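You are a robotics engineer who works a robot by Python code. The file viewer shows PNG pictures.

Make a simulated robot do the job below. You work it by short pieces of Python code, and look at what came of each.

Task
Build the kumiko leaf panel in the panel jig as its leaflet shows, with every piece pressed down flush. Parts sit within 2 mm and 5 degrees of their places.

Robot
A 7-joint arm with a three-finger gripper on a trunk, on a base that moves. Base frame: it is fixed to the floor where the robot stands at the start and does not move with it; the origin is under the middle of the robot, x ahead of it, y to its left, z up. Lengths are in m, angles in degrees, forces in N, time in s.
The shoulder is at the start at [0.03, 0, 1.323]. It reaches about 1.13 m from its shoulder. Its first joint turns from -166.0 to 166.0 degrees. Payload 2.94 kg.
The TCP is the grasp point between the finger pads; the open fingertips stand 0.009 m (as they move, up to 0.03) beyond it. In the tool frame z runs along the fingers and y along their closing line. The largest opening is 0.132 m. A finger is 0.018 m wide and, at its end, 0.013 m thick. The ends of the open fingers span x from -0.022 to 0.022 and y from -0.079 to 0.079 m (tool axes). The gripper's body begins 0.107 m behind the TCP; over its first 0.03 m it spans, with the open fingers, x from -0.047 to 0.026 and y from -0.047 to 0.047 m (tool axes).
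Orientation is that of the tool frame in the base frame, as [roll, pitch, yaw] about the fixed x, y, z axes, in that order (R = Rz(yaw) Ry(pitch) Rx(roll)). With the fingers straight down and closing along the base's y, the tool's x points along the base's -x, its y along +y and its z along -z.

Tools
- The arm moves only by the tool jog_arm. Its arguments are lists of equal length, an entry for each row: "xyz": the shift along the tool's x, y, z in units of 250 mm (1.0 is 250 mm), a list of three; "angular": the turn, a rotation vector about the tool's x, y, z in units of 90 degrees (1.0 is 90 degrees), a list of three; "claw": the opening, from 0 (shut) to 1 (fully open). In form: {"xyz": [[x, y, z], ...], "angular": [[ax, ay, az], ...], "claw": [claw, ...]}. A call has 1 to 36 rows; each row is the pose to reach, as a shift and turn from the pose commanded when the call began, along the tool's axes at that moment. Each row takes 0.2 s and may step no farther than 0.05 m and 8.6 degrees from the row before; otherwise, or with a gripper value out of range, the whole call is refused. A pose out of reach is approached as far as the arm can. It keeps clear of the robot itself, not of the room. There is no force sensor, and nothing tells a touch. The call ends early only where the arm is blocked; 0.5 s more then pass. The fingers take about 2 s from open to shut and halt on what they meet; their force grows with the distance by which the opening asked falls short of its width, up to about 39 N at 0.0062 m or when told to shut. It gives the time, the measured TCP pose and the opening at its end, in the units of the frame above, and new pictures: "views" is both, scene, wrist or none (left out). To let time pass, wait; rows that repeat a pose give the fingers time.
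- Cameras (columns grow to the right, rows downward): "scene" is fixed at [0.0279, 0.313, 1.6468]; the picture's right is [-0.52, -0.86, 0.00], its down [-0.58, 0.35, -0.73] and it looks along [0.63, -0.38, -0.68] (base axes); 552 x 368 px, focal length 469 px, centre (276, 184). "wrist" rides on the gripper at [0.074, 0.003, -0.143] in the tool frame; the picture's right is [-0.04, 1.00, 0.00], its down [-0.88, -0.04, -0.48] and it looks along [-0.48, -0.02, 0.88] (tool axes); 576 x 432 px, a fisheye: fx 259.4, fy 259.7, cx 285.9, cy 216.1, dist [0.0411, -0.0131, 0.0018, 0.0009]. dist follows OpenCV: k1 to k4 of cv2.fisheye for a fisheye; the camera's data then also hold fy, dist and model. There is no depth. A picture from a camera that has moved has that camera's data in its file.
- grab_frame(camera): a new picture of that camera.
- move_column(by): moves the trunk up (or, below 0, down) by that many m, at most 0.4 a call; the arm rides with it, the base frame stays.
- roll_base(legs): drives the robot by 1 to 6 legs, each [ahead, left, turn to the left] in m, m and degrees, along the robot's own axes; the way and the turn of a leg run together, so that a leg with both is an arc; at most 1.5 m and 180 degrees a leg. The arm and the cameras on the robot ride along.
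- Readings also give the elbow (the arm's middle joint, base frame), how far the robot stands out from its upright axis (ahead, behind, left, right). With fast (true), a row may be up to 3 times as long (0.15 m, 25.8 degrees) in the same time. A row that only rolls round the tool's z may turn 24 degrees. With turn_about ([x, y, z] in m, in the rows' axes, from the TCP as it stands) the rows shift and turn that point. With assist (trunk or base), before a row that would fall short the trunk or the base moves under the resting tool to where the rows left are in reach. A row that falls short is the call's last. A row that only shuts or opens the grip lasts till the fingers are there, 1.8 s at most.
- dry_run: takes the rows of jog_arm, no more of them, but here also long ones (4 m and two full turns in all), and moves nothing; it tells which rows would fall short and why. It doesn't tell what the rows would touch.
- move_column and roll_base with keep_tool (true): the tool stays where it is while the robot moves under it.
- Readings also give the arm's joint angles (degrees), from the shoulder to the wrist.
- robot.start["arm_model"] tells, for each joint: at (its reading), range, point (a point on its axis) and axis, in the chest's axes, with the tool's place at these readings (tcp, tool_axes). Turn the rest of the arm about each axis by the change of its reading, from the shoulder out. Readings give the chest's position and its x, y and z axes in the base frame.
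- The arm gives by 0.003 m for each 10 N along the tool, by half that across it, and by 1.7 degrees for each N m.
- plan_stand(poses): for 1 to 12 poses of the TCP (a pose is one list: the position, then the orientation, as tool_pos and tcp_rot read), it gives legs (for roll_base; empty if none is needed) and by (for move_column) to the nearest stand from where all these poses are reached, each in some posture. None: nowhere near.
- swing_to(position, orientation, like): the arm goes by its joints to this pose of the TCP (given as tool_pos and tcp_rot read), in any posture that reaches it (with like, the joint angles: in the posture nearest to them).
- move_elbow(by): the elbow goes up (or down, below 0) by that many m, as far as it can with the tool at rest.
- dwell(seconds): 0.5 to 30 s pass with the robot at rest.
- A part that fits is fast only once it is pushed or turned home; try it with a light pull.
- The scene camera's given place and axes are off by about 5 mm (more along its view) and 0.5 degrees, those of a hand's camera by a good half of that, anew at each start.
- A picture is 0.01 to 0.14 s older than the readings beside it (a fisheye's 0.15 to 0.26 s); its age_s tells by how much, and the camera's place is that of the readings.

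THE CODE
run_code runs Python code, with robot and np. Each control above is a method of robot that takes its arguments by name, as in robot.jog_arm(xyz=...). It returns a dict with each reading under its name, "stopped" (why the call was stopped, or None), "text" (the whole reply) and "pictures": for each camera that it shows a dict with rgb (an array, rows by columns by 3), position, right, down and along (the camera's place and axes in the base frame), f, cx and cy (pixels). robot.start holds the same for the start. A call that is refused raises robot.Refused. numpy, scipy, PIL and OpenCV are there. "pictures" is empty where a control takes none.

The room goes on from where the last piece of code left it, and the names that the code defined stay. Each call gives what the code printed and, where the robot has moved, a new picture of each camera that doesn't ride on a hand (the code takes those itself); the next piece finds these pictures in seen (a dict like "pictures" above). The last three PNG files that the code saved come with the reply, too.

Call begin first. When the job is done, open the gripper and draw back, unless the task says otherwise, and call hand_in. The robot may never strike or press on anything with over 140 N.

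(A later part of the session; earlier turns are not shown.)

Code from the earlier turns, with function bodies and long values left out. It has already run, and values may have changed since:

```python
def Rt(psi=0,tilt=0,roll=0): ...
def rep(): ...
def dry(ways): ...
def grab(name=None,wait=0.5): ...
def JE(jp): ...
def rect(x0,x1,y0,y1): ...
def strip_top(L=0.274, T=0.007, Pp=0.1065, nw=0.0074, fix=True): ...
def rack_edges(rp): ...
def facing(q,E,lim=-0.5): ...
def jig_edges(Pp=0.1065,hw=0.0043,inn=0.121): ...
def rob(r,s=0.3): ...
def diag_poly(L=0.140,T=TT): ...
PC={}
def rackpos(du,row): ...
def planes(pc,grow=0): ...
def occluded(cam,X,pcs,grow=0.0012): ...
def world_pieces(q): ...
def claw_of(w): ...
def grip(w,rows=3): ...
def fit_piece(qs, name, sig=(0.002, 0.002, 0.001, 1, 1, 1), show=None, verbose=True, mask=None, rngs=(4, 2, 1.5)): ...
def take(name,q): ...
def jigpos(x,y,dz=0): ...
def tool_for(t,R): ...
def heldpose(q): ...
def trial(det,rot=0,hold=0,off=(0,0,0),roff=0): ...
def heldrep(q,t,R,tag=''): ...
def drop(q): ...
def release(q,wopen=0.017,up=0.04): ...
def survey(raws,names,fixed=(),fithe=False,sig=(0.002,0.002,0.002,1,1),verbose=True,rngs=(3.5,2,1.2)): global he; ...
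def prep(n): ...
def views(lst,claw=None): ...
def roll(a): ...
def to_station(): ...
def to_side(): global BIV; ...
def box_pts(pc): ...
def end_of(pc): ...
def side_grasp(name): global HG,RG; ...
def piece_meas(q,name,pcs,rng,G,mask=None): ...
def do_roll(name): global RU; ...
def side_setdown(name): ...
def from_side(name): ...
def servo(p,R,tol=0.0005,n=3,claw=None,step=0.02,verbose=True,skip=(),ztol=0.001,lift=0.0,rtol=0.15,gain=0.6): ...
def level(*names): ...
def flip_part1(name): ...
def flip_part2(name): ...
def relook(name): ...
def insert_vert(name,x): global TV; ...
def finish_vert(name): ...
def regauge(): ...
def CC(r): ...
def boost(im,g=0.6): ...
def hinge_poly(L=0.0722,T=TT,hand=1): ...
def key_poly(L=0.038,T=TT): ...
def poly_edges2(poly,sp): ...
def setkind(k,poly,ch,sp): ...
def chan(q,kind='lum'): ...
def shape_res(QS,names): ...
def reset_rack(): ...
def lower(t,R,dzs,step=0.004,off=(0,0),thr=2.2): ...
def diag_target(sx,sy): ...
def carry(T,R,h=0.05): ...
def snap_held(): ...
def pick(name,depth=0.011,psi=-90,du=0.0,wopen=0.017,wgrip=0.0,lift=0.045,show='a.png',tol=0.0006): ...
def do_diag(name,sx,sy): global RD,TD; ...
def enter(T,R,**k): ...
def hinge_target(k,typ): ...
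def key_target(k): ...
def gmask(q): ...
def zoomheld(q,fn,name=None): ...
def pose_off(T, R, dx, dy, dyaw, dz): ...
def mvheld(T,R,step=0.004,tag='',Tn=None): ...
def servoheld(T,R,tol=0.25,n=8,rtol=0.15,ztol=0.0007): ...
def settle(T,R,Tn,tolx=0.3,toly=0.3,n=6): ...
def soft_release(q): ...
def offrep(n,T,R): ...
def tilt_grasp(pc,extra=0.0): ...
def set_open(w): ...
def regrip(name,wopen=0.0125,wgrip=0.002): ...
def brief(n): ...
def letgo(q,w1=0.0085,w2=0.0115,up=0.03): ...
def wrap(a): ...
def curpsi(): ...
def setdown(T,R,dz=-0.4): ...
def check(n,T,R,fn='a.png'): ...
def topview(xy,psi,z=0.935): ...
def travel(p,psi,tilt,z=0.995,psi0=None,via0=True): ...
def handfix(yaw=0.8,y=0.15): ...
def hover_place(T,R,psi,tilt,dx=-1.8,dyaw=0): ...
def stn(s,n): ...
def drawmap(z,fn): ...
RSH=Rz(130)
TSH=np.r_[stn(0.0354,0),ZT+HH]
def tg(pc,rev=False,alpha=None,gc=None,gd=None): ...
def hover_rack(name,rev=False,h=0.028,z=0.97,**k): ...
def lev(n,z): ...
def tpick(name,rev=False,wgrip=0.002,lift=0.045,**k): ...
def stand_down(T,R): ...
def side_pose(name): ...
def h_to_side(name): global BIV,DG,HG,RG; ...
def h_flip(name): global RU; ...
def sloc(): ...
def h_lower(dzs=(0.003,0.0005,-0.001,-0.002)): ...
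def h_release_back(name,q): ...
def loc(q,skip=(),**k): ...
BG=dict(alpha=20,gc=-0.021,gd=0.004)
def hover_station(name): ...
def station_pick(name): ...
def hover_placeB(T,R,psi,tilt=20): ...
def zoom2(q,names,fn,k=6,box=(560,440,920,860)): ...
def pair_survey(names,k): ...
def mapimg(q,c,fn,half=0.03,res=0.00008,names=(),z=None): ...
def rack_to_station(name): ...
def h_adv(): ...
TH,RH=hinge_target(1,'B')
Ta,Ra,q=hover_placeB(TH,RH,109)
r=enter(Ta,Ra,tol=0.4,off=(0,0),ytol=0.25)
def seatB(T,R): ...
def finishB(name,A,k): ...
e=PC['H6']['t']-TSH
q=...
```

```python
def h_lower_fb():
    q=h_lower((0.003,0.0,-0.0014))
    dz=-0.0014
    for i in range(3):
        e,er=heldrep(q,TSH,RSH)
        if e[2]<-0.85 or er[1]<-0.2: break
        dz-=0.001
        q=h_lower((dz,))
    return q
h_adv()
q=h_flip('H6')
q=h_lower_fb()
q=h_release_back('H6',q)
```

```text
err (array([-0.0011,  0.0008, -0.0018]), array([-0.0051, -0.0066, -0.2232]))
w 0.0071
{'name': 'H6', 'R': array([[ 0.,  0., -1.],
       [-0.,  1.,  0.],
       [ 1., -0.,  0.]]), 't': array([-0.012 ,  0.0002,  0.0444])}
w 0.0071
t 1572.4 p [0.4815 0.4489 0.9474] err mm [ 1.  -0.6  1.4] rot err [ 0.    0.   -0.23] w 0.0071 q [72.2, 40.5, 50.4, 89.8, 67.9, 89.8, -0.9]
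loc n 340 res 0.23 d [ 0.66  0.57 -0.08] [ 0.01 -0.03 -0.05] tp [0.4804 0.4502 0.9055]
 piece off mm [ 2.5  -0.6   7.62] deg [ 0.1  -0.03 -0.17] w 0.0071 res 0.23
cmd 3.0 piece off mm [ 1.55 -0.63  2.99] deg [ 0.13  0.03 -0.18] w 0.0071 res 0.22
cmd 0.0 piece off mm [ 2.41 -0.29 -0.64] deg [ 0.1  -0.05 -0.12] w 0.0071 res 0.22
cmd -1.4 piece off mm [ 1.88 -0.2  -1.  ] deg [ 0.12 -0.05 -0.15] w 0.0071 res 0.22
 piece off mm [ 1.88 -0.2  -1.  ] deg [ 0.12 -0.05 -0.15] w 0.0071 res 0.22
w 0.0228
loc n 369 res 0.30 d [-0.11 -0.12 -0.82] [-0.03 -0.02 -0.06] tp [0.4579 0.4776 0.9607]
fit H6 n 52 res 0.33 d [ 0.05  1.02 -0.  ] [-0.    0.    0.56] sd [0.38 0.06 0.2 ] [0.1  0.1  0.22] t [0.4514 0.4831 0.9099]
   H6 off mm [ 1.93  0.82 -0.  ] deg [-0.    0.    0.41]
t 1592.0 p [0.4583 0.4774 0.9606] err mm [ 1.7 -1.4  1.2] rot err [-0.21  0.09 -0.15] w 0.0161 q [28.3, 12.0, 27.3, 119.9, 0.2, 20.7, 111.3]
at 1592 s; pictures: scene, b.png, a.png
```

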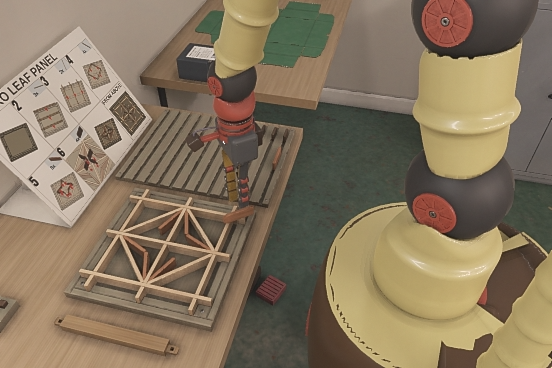

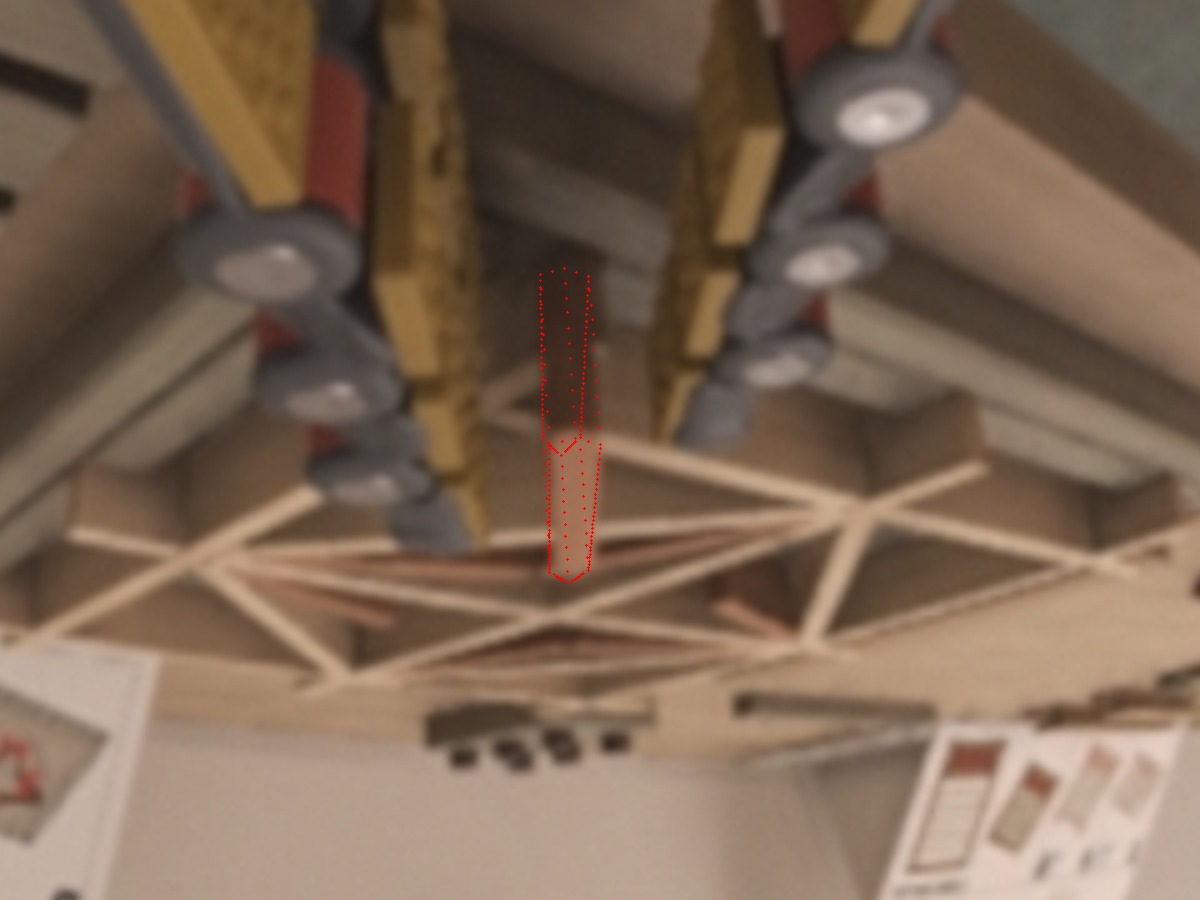

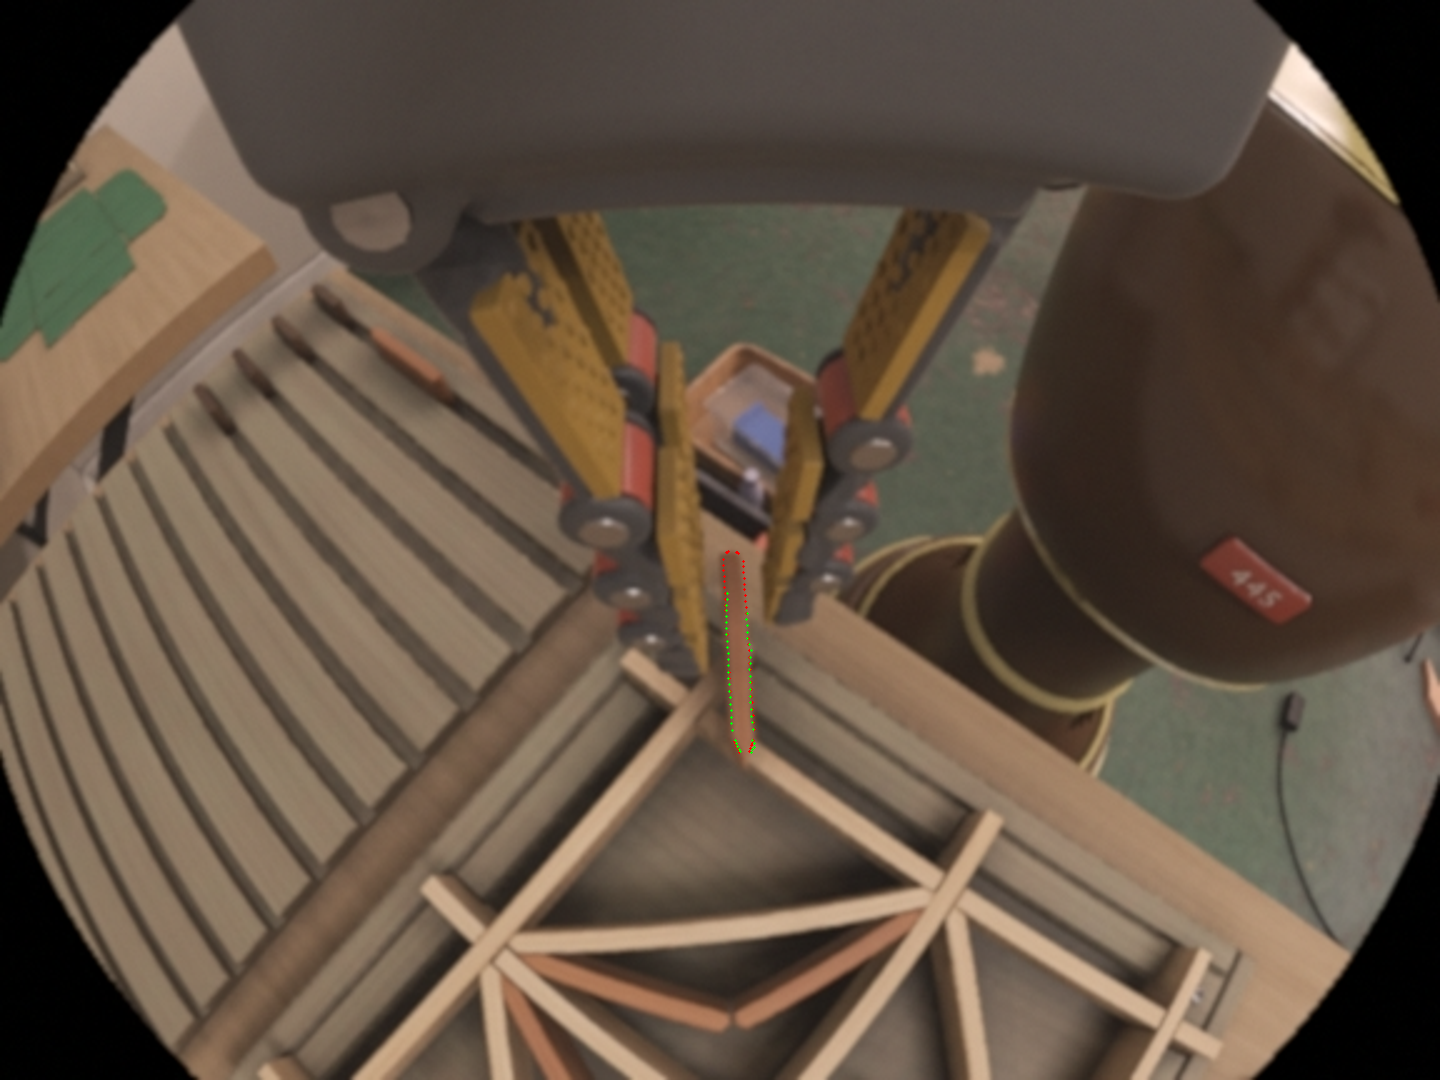

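```python
T_,R_=hinge_target(2,'B'); Ta,Ra=pose_off(T_,R_,-1.8,-0.2,-3,0)
p,Rg=tg({'t':Ta,'R':Ra},**BG); p2,Rg2=tg({'t':T_,'R':R_},**BG)
print(p,p2)
dry([([p[0],p[1],1.0],Rt(-150,0)),([p[0],p[1],1.0],Rg),(p+[0,0,0.02],Rg),(p2,Rg2),(p2,Rt(-166,20))])
q=hover_station('H6')
q=station_pick('H6')
handfix(0.2,0)
```

```text
[0.3233 0.5744 0.9076] [0.3209 0.5716 0.9076]
every row is in reach
joints [44.4, -0.7, 42.2, 115.0, 44.5, 29.2, -125.2]
  servo 0 [-0.19 -0.46 -1.32] [ 0.23 -0.1   0.  ] n 214 res 0.27 yawbias 0.35
loc n 216 res 0.27 d [-0.23  0.46  0.3 ] [-0.02  0.01  0.04] tp [0.4712 0.4604 0.9549]
fit H6 n 62 res 0.30 d [-0.67  0.36 -0.08] [ 0.    0.01 -0.05] sd [0.37 0.05 0.19] [0.1  0.1  0.16] t [0.4515 0.4823 0.9099]
above (array([-0.    ,  0.0001, -0.0002]), array([ 0.2064, -0.1646, -0.1165])) 0.0161
at (array([ 0.0001, -0.0001, -0.0004]), array([ 0.2786, -0.1038, -0.0112])) n 179
closed (array([-0.0006, -0.0002,  0.0004]), array([ 0.2637, -0.1666, -0.0651])) n 64 w 0.0069
HELD pre [-0.0209  0.0002  0.031 ]
HELD post [-0.0215  0.0002  0.0304]
w 0.0069 0.0069
at 1614 s; pictures: scene, a.png, b.png
```

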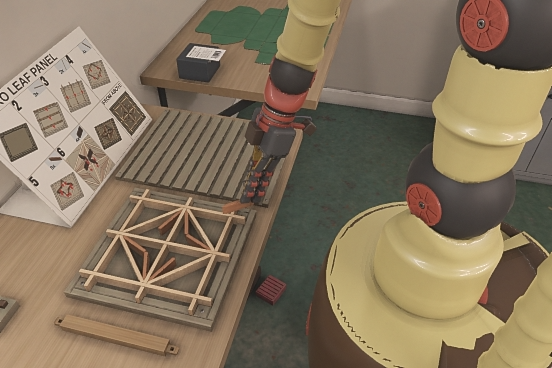

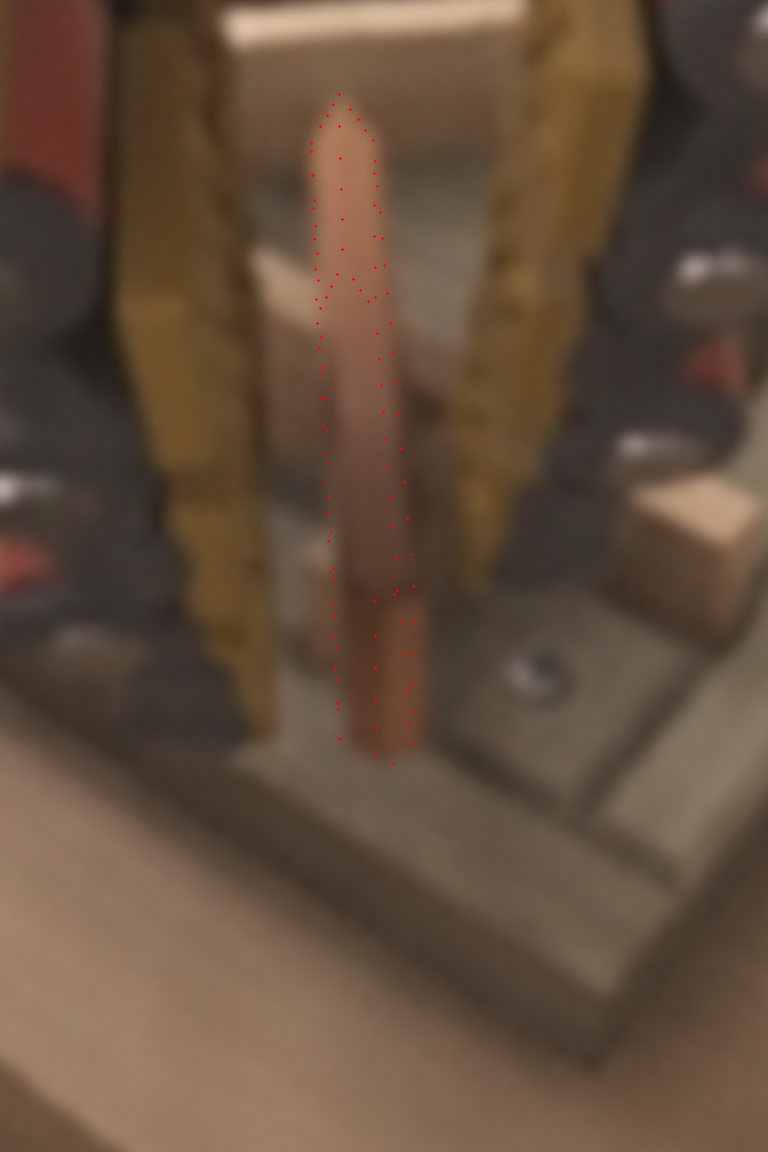

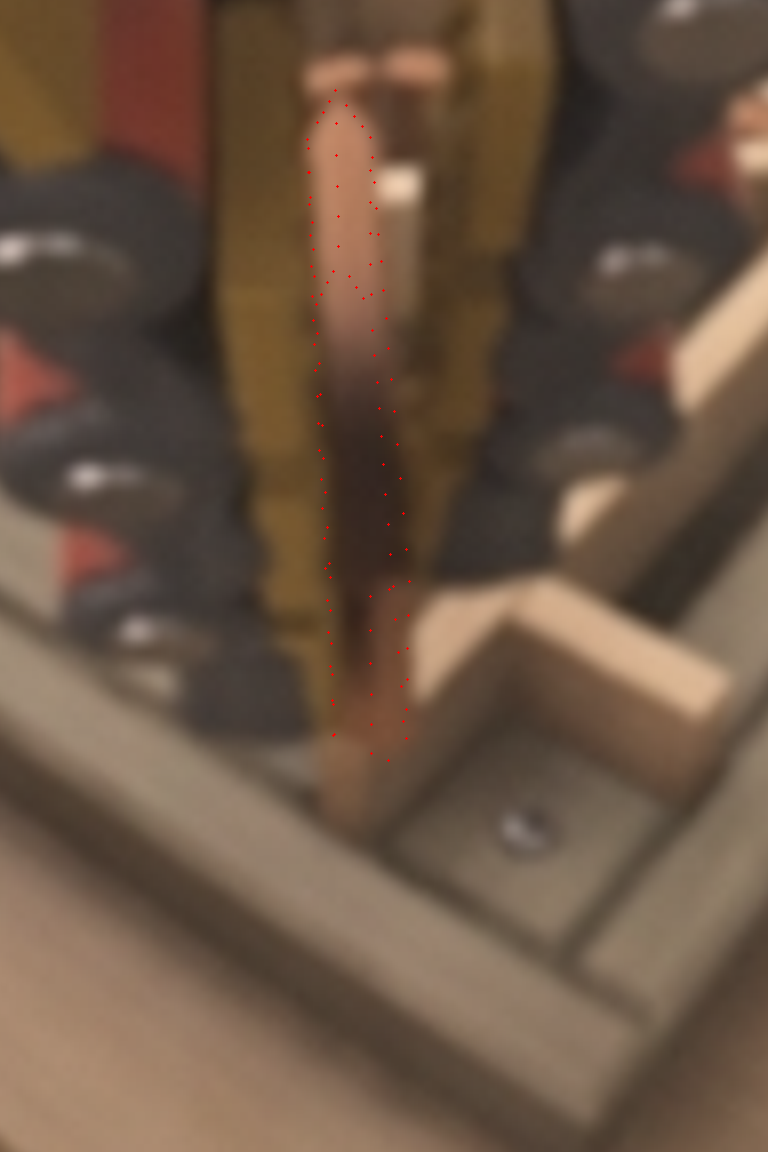

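```python
TH,RH=hinge_target(2,'B')
Ta,Ra,q=hover_placeB(TH,RH,-160.8)
r=enter(Ta,Ra,tol=0.4,off=(0,0),ytol=0.25)
print(r[0])
q=loc(grab()); heldrep(q,TH,RH)
zoom2(q,['H6','H5'],'a.png')
```

```text
joints [3.0, 23.8, 21.1, 101.6, -9.5, 52.2, 164.5]
 piece off mm [-1.77  1.39 33.54] deg [-0.01 -0.22 -3.21] w 0.0069 res 0.21
t 1628.6 p [0.3227 0.5757 0.9412] err mm [0.6 1.2 1.2] rot err [-0.28 -0.1  -0.31] w 0.0069 q [3.0, 28.6, 23.9, 99.7, -10.2, 46.7, 166.1]
try 0 hover piece off mm [-0.2   0.11 25.5 ] deg [-0.01 -0.19 -0.17] w 0.0069 res 0.22
dz 21.5 piece off mm [-0.18 -0.31 20.97] deg [-0.03 -0.22 -0.16] w 0.0069 res 0.22
dz 18.5 piece off mm [-0.22  0.3  18.43] deg [-0.02 -0.21 -0.19] w 0.0069 res 0.21
True
 piece off mm [-2.    2.01 18.42] deg [-0.02 -0.2  -3.19] w 0.0069 res 0.22
at 1633 s; pictures: scene, a.png
```

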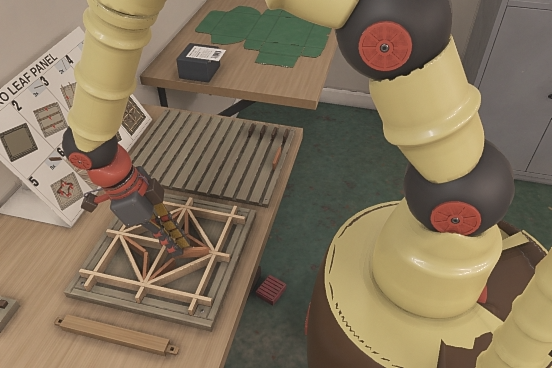

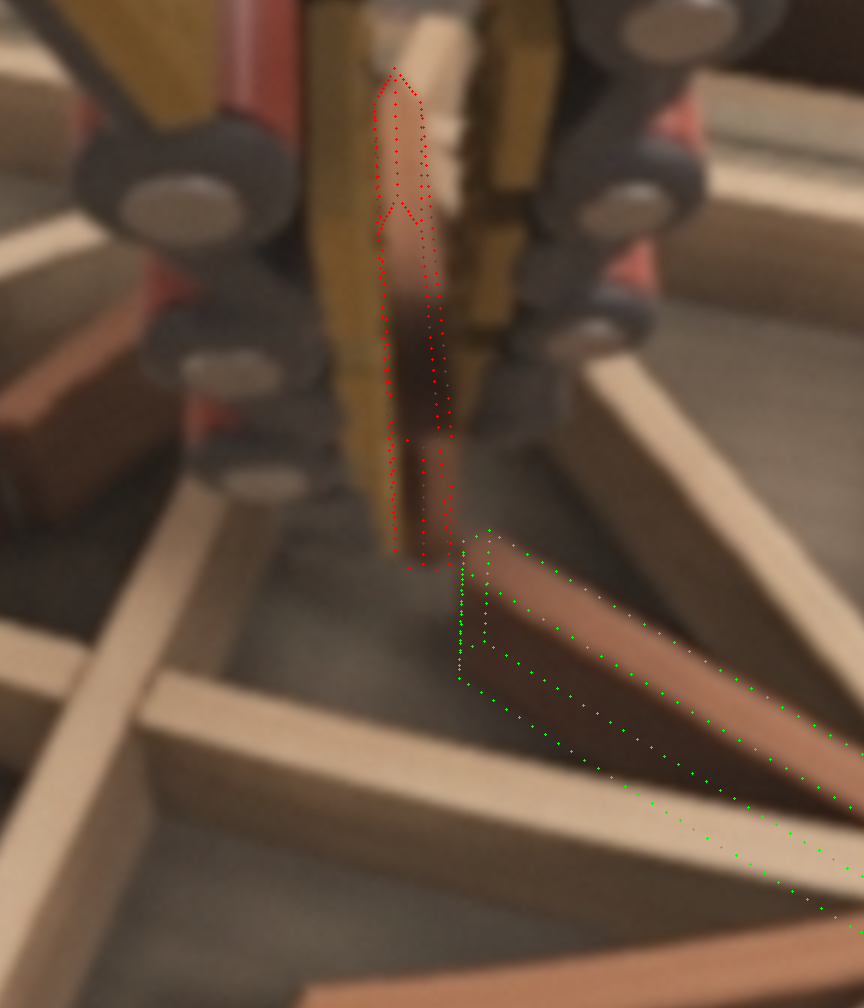

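```python
q,e=seatB(TH,RH)
zoom2(q,['H6','H5'],'b.png')
if abs(e[0]-0.3)<0.9 and abs(e[1])<0.7: Q=finishB('H6','H5',2)
```

```text
piece off mm [-0.45  0.91 13.81] deg [ 0.06 -0.28 -1.89] w 0.0069 res 0.22
 piece off mm [-0.04  0.65  7.63] deg [ 0.12  0.15 -1.39] w 0.0069 res 0.23
 piece off mm [0.23 0.11 2.62] deg [ 0.19  0.31 -1.31] w 0.0069 res 0.22
settle piece off mm [ 1.07 -0.41  1.66] deg [ 0.18 -0.27 -0.19] w 0.0069 res 0.21
settle piece off mm [ 0.85 -0.55  1.17] deg [ 0.15 -0.27 -0.21] w 0.0069 res 0.20
settle piece off mm [ 0.81 -0.58  1.13] deg [ 0.15 -0.24 -0.23] w 0.0069 res 0.20
settle piece off mm [ 0.3  -0.1   1.28] deg [ 0.16 -0.26 -0.29] w 0.0069 res 0.20
 piece off mm [ 0.3  -0.12  1.28] deg [ 0.15 -0.27 -0.28] w 0.0069 res 0.20
down piece off mm [ 0.04  0.23 -0.52] deg [ 0.15 -0.26 -0.29] w 0.0069 res 0.20
w 0.0081 tool [0.3215 0.5713 0.9069]
w 0.0106 tool [0.3211 0.5713 0.9064]
   H5 off mm [ 0.39 -0.1  -0.21] deg [ 0.   -0.01  0.06]
   H6 off mm [-0.35 -0.25 -0.03] deg [ 0.   0.  -0.9]
at 1654 s; pictures: scene, b.png, a.png
```

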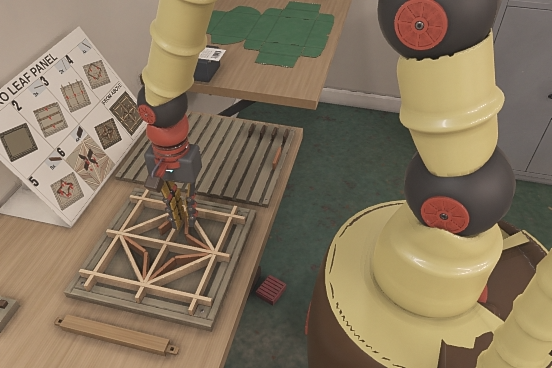

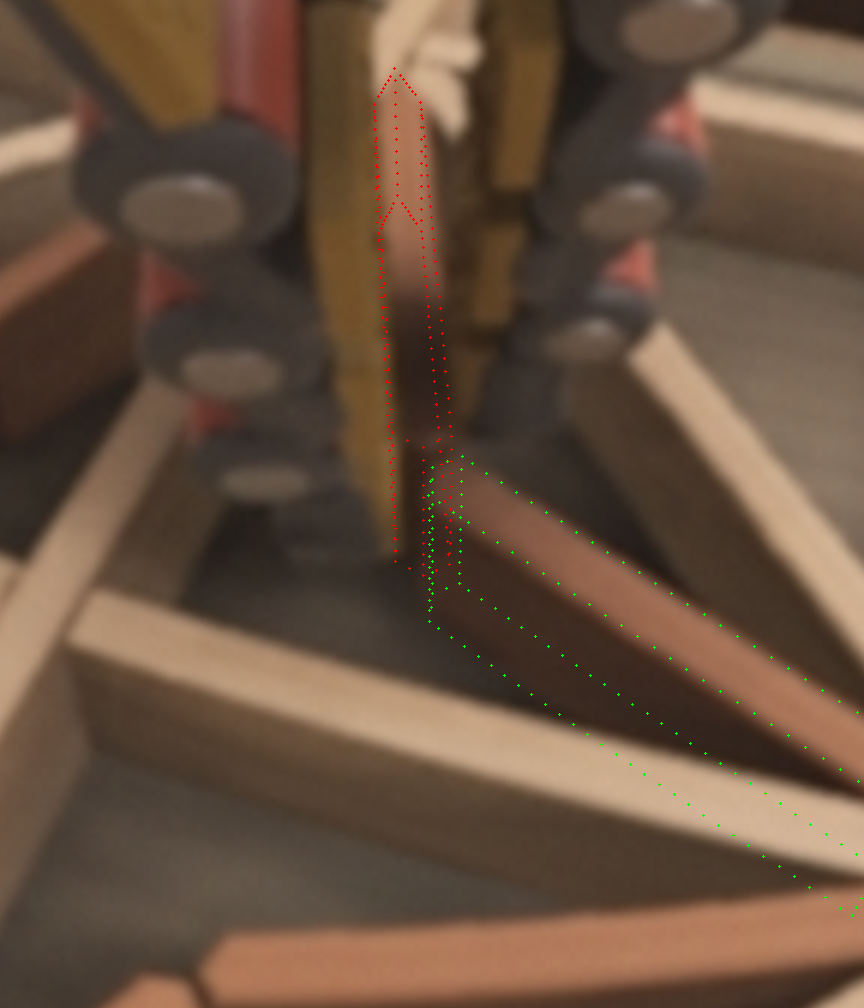

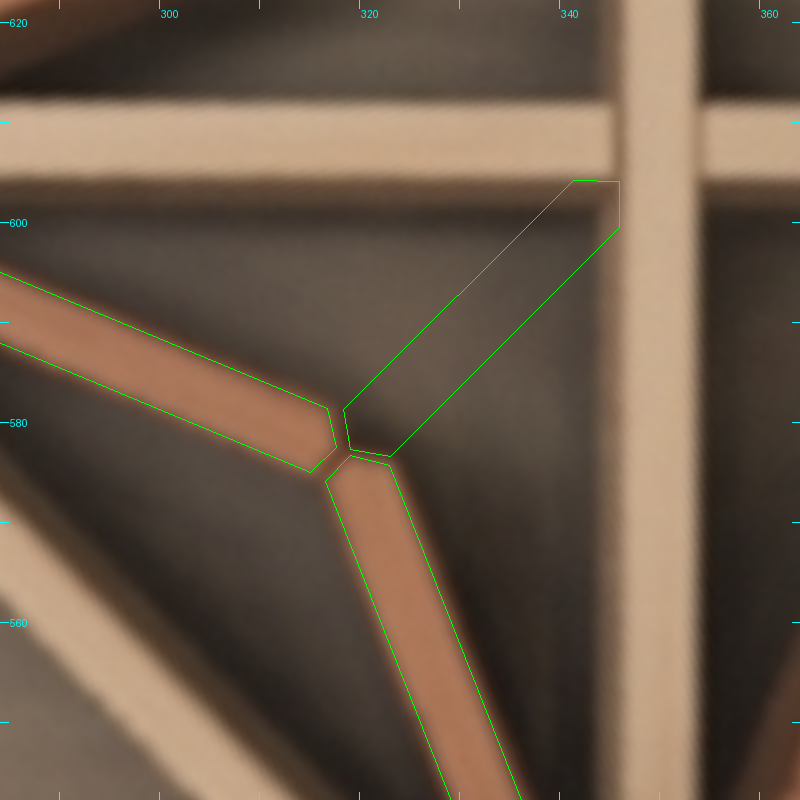

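```python
q=rack_to_station('H8')
e=PC['H8']['t']-TSH
if np.linalg.norm(e)<0.003: q=h_to_side('H8')
```

```text
joints [51.1, 21.5, 26.4, 99.3, 0.0, 32.7, -141.0]
  servo 0 [0.1  0.84 1.23] [ 0.22 -0.01  0.07] n 261 res 0.37 yawbias 0.14
above (array([ 0.0001, -0.0004,  0.0005]), array([ 0.1271, -0.0248,  0.1187])) 0.0159
at (array([-0.0004, -0.0002,  0.0006]), array([ 0.0625, -0.1143,  0.0906])) n 271
closed (array([-0.0006,  0.    ,  0.0004]), array([ 0.1154, -0.1701,  0.1031])) n 194 w 0.0067
HELD pre [0.0056 0.0002 0.0162]
HELD post [0.0054 0.0002 0.0164]
w 0.0067 0.0067
joints [28.2, 7.1, 33.5, 116.0, 0.2, 23.4, 111.6]
dz 2 piece off mm [0.33 0.55 2.74] deg [ 0.11 -0.04 -0.01] w 0.0067 res 0.36
down piece off mm [ 0.33  0.5  -0.58] deg [ 0.13 -0.07  0.  ] w 0.0067 res 0.36
w 0.0078
loc n 353 res 0.33 d [ 0.36  1.25 -1.04] [-0.02 -0.05 -0.01] tp [0.4582 0.4788 0.9547]
fit H8 n 46 res 0.25 d [0.47 0.27 0.01] [ 0.    0.   -0.11] sd [0.28 0.07 0.2 ] [0.1  0.1  0.21] t [0.4531 0.483  0.91  ]
   H8 off mm [0.8  0.77 0.01] deg [ 0.    0.   -0.11]
joints [30.6, 4.6, 33.5, 116.2, 0.7, 25.8, -71.0]
t 1707.0 p [0.5077 0.4196 0.9773] err mm [1.5 0.9 1.3] rot err [-0.19  0.08 -0.22] w 0.0229 q [77.3, 29.1, 63.4, 80.6, 63.0, 93.1, -173.9]
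t 1708.7 p [0.5062 0.4188 0.8983] err mm [0.  0.1 2.3] rot err [-0.2   0.03 -0.32] w 0.0229 q [77.2, 36.7, 73.1, 63.3, 63.1, 93.0, -173.9]
err (array([ 0.0001, -0.0009, -0.0004]), array([0.3041, 0.022 , 0.1387]))
at 1709 s; pictures: scene, a.png, b.png
```

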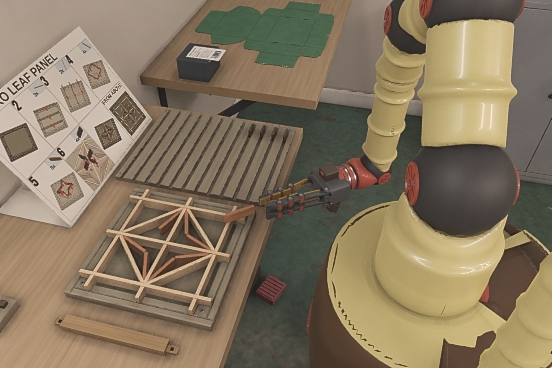

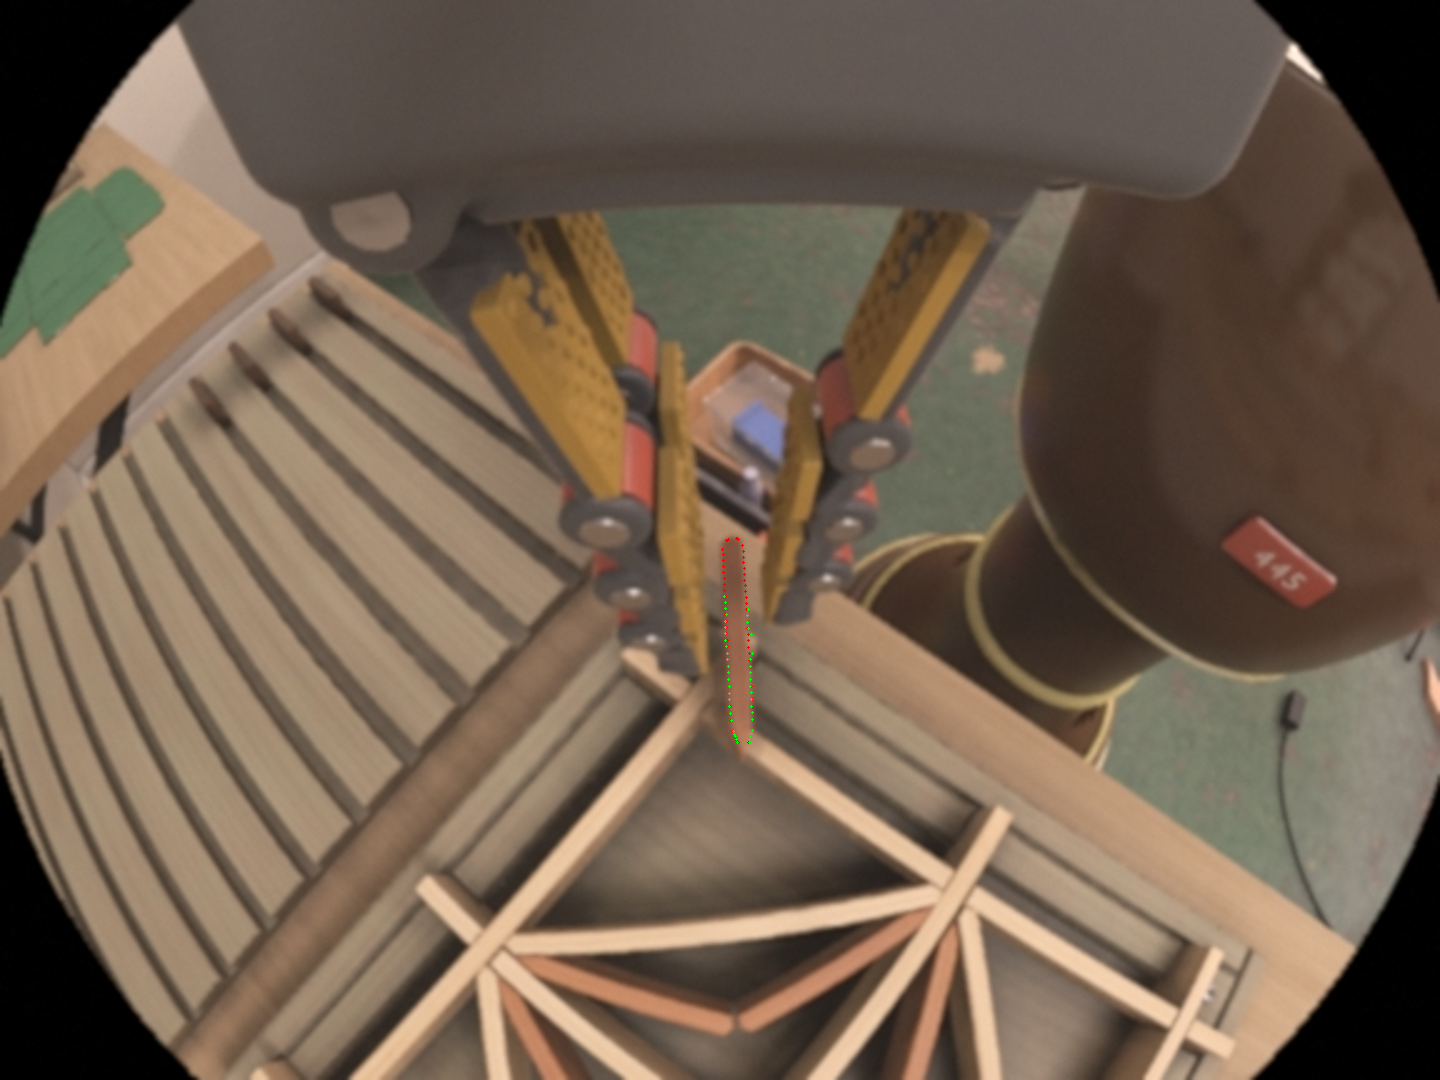

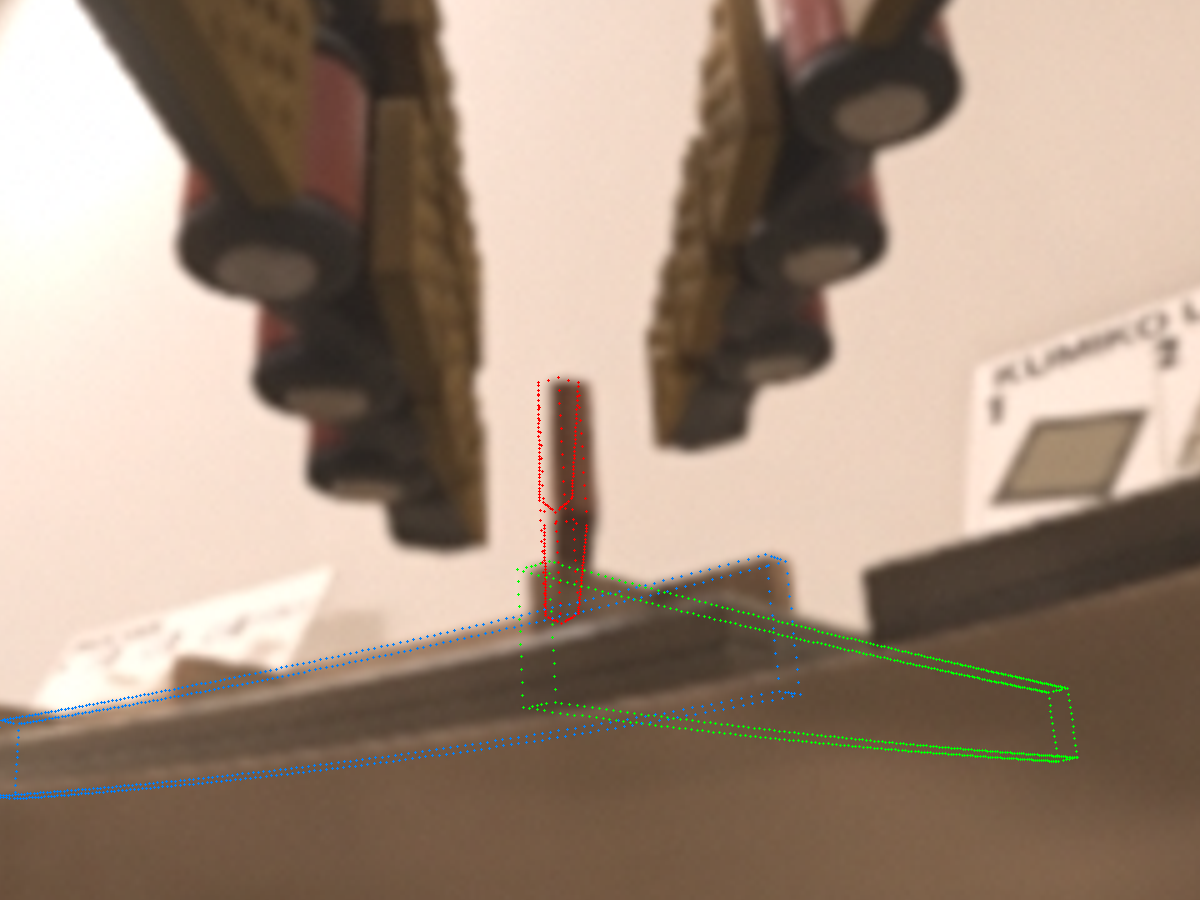

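```python
h_adv()
q=h_flip('H8')
q=h_lower_fb()
q=h_release_back('H8',q)
```

```text
err (array([ 0.0002, -0.0008, -0.0013]), array([ 0.2419, -0.0247,  0.1119]))
w 0.0068
{'name': 'H8', 'R': array([[ 0., -0., -1.],
       [ 0.,  1., -0.],
       [ 1.,  0.,  0.]]), 't': array([-0.012 ,  0.0002,  0.0444])}
w 0.0068
t 1724.1 p [0.4813 0.4492 0.9476] err mm [ 0.7 -0.3  1.6] rot err [-0.    0.   -0.32] w 0.0068 q [72.3, 40.5, 51.1, 89.1, 67.9, 89.8, -0.8]
loc n 333 res 0.23 d [ 0.19  1.05 -0.2 ] [-0.02  0.02 -0.05] tp [0.4803 0.45   0.906 ]
 piece off mm [ 2.43 -0.45  7.99] deg [-0.03  0.05 -0.21] w 0.0068 res 0.23
cmd 3.0 piece off mm [ 2.4  -0.4   2.93] deg [ 0.01  0.04 -0.19] w 0.0068 res 0.24
cmd 0.0 piece off mm [ 2.38 -0.25  0.13] deg [-0.05  0.   -0.24] w 0.0068 res 0.23
cmd -1.4 piece off mm [ 1.92 -0.53 -1.53] deg [-0.03 -0.19 -0.27] w 0.0068 res 0.24
 piece off mm [ 1.92 -0.53 -1.53] deg [-0.03 -0.19 -0.27] w 0.0068 res 0.24
w 0.0226
loc n 356 res 0.33 d [-0.29  0.26 -0.76] [-0.04 -0.02 -0.1 ] tp [0.4581 0.4768 0.9598]
fit H8 n 50 res 0.34 d [-1.27  1.27 -0.  ] [-0.   -0.   -0.36] sd [0.39 0.06 0.2 ] [0.1  0.1  0.21] t [0.4523 0.4821 0.9099]
   H8 off mm [ 0.65  0.75 -0.  ] deg [-0.   -0.   -0.63]
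t 1742.9 p [0.4586 0.4768 0.9606] err mm [ 1.  -1.1  2. ] rot err [-0.19  0.23 -0.24] w 0.0161 q [28.5, 11.7, 29.4, 118.8, 0.4, 20.2, 111.1]
at 1743 s; pictures: scene, b.png, a.png
```

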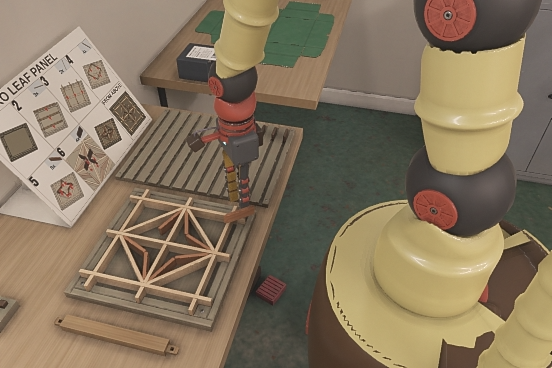

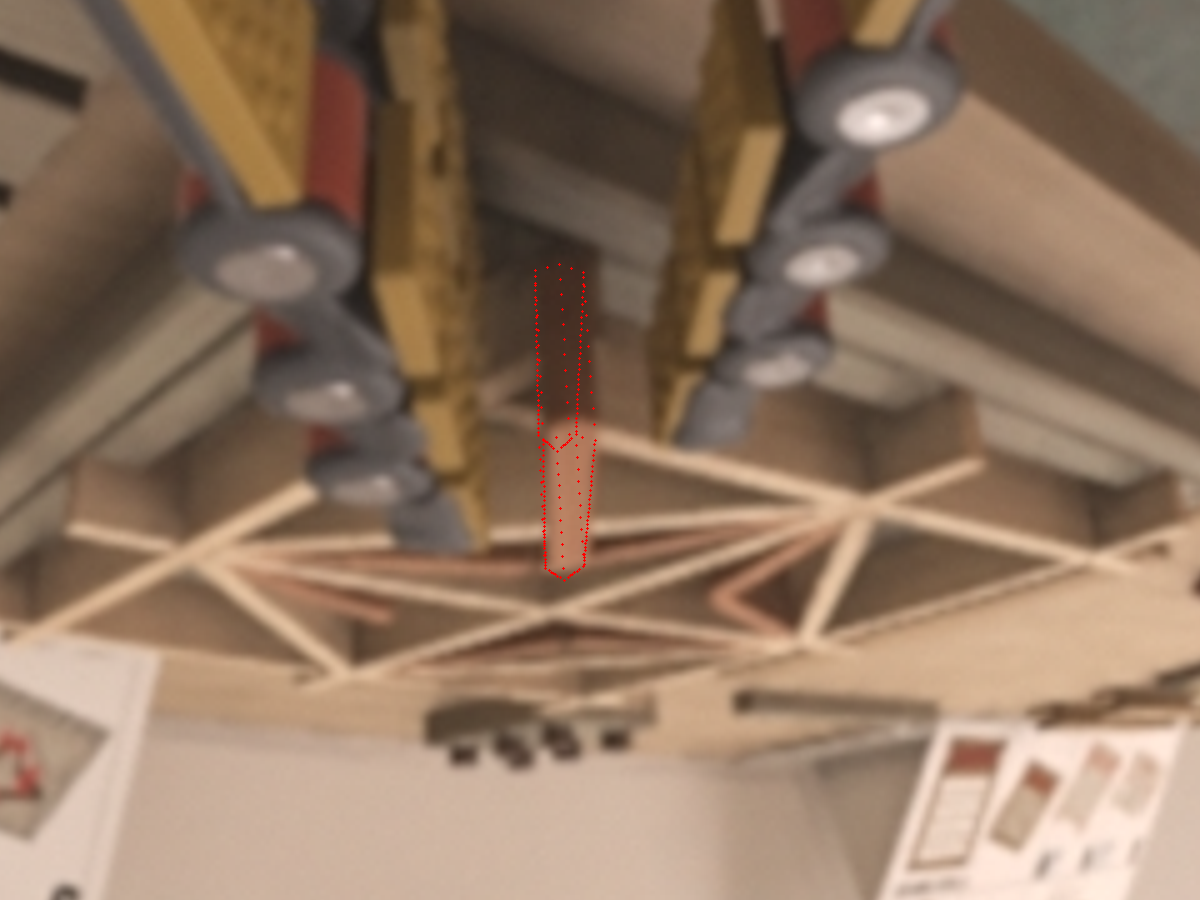

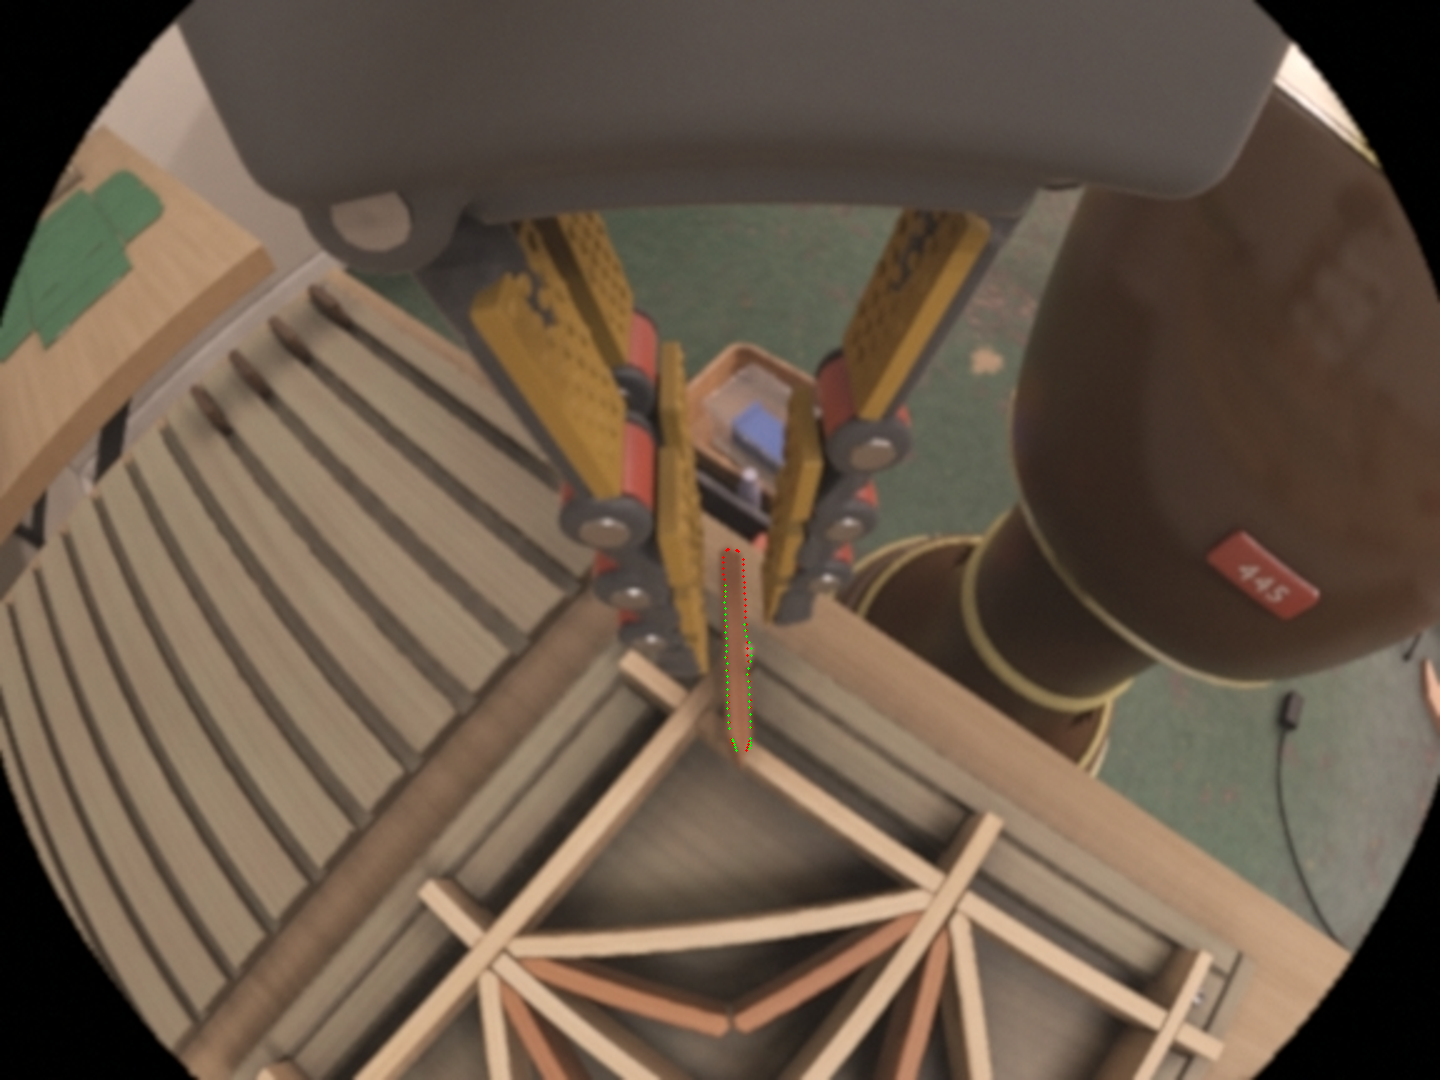

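```python
q=hover_station('H8')
q=station_pick('H8')
handfix(0.0,0)
TH,RH=hinge_target(0,'B')
Ta,Ra,q=hover_placeB(TH,RH,19.4)
r=enter(Ta,Ra,tol=0.4,off=(0,0),ytol=0.25)
print(r[0])
q=loc(grab()); heldrep(q,TH,RH); rep()
zoom2(q,['H8','H1'],'c.png')
```

```text
joints [44.8, -3.1, 46.9, 112.6, 45.3, 29.0, -125.1]
  servo 0 [-0.64 -0.37 -0.93] [-0.11 -0.13  0.21] n 209 res 0.25 yawbias 0.14
loc n 211 res 0.25 d [ 0.61  0.45 -0.76] [-0.05 -0.02 -0.03] tp [0.4722 0.4591 0.9546]
fit H8 n 60 res 0.30 d [-1.07  0.15 -0.09] [-0.    0.02  0.21] sd [0.4  0.05 0.19] [0.1  0.1  0.17] t [0.4528 0.4812 0.9099]
above (array([ 0.0002, -0.0003,  0.0004]), array([-0.0924, -0.1874, -0.1215])) 0.0161
at (array([-0.0002,  0.0002, -0.    ]), array([-0.0361, -0.2616, -0.0676])) n 179
closed (array([-0.0006,  0.0004, -0.0003]), array([ 0.0137, -0.3416, -0.0627])) n 65 w 0.0067
HELD pre [-0.0213  0.0002  0.0309]
HELD post [-0.0215  0.0002  0.0313]
w 0.0067 0.0067
joints [18.3, 7.3, 39.2, 104.5, 44.4, 17.7, -78.7]
 piece off mm [-1.05  1.54 33.47] deg [ 0.17  0.08 -3.11] w 0.0067 res 0.32
t 1768.3 p [0.3763 0.6416 0.9418] err mm [0.  0.3 1.8] rot err [-0.16  0.14 -0.24] w 0.0067 q [18.3, 7.6, 50.7, 96.5, 54.3, 15.1, -89.1]
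try 0 hover piece off mm [ 0.22 -0.32 25.32] deg [ 0.15  0.08 -0.13] w 0.0067 res 0.32
dz 21.5 piece off mm [ 0.39 -0.57 20.77] deg [ 0.16  0.09 -0.1 ] w 0.0067 res 0.32
dz 18.5 piece off mm [ 0.56 -0.11 18.32] deg [ 0.15  0.11 -0.15] w 0.0067 res 0.31
True
 piece off mm [-1.25  1.57 18.28] deg [ 0.16  0.11 -3.15] w 0.0067 res 0.31
t 1774.2 p [0.3789 0.6412 0.9263] err mm [2.1 0.7 1.6] rot err [-0.16  0.14 -0.24] w 0.0067 q [18.3, 7.6, 54.0, 93.9, 56.6, 14.7, -91.5]
at 1774 s; pictures: scene, a.png, b.png, c.png
```

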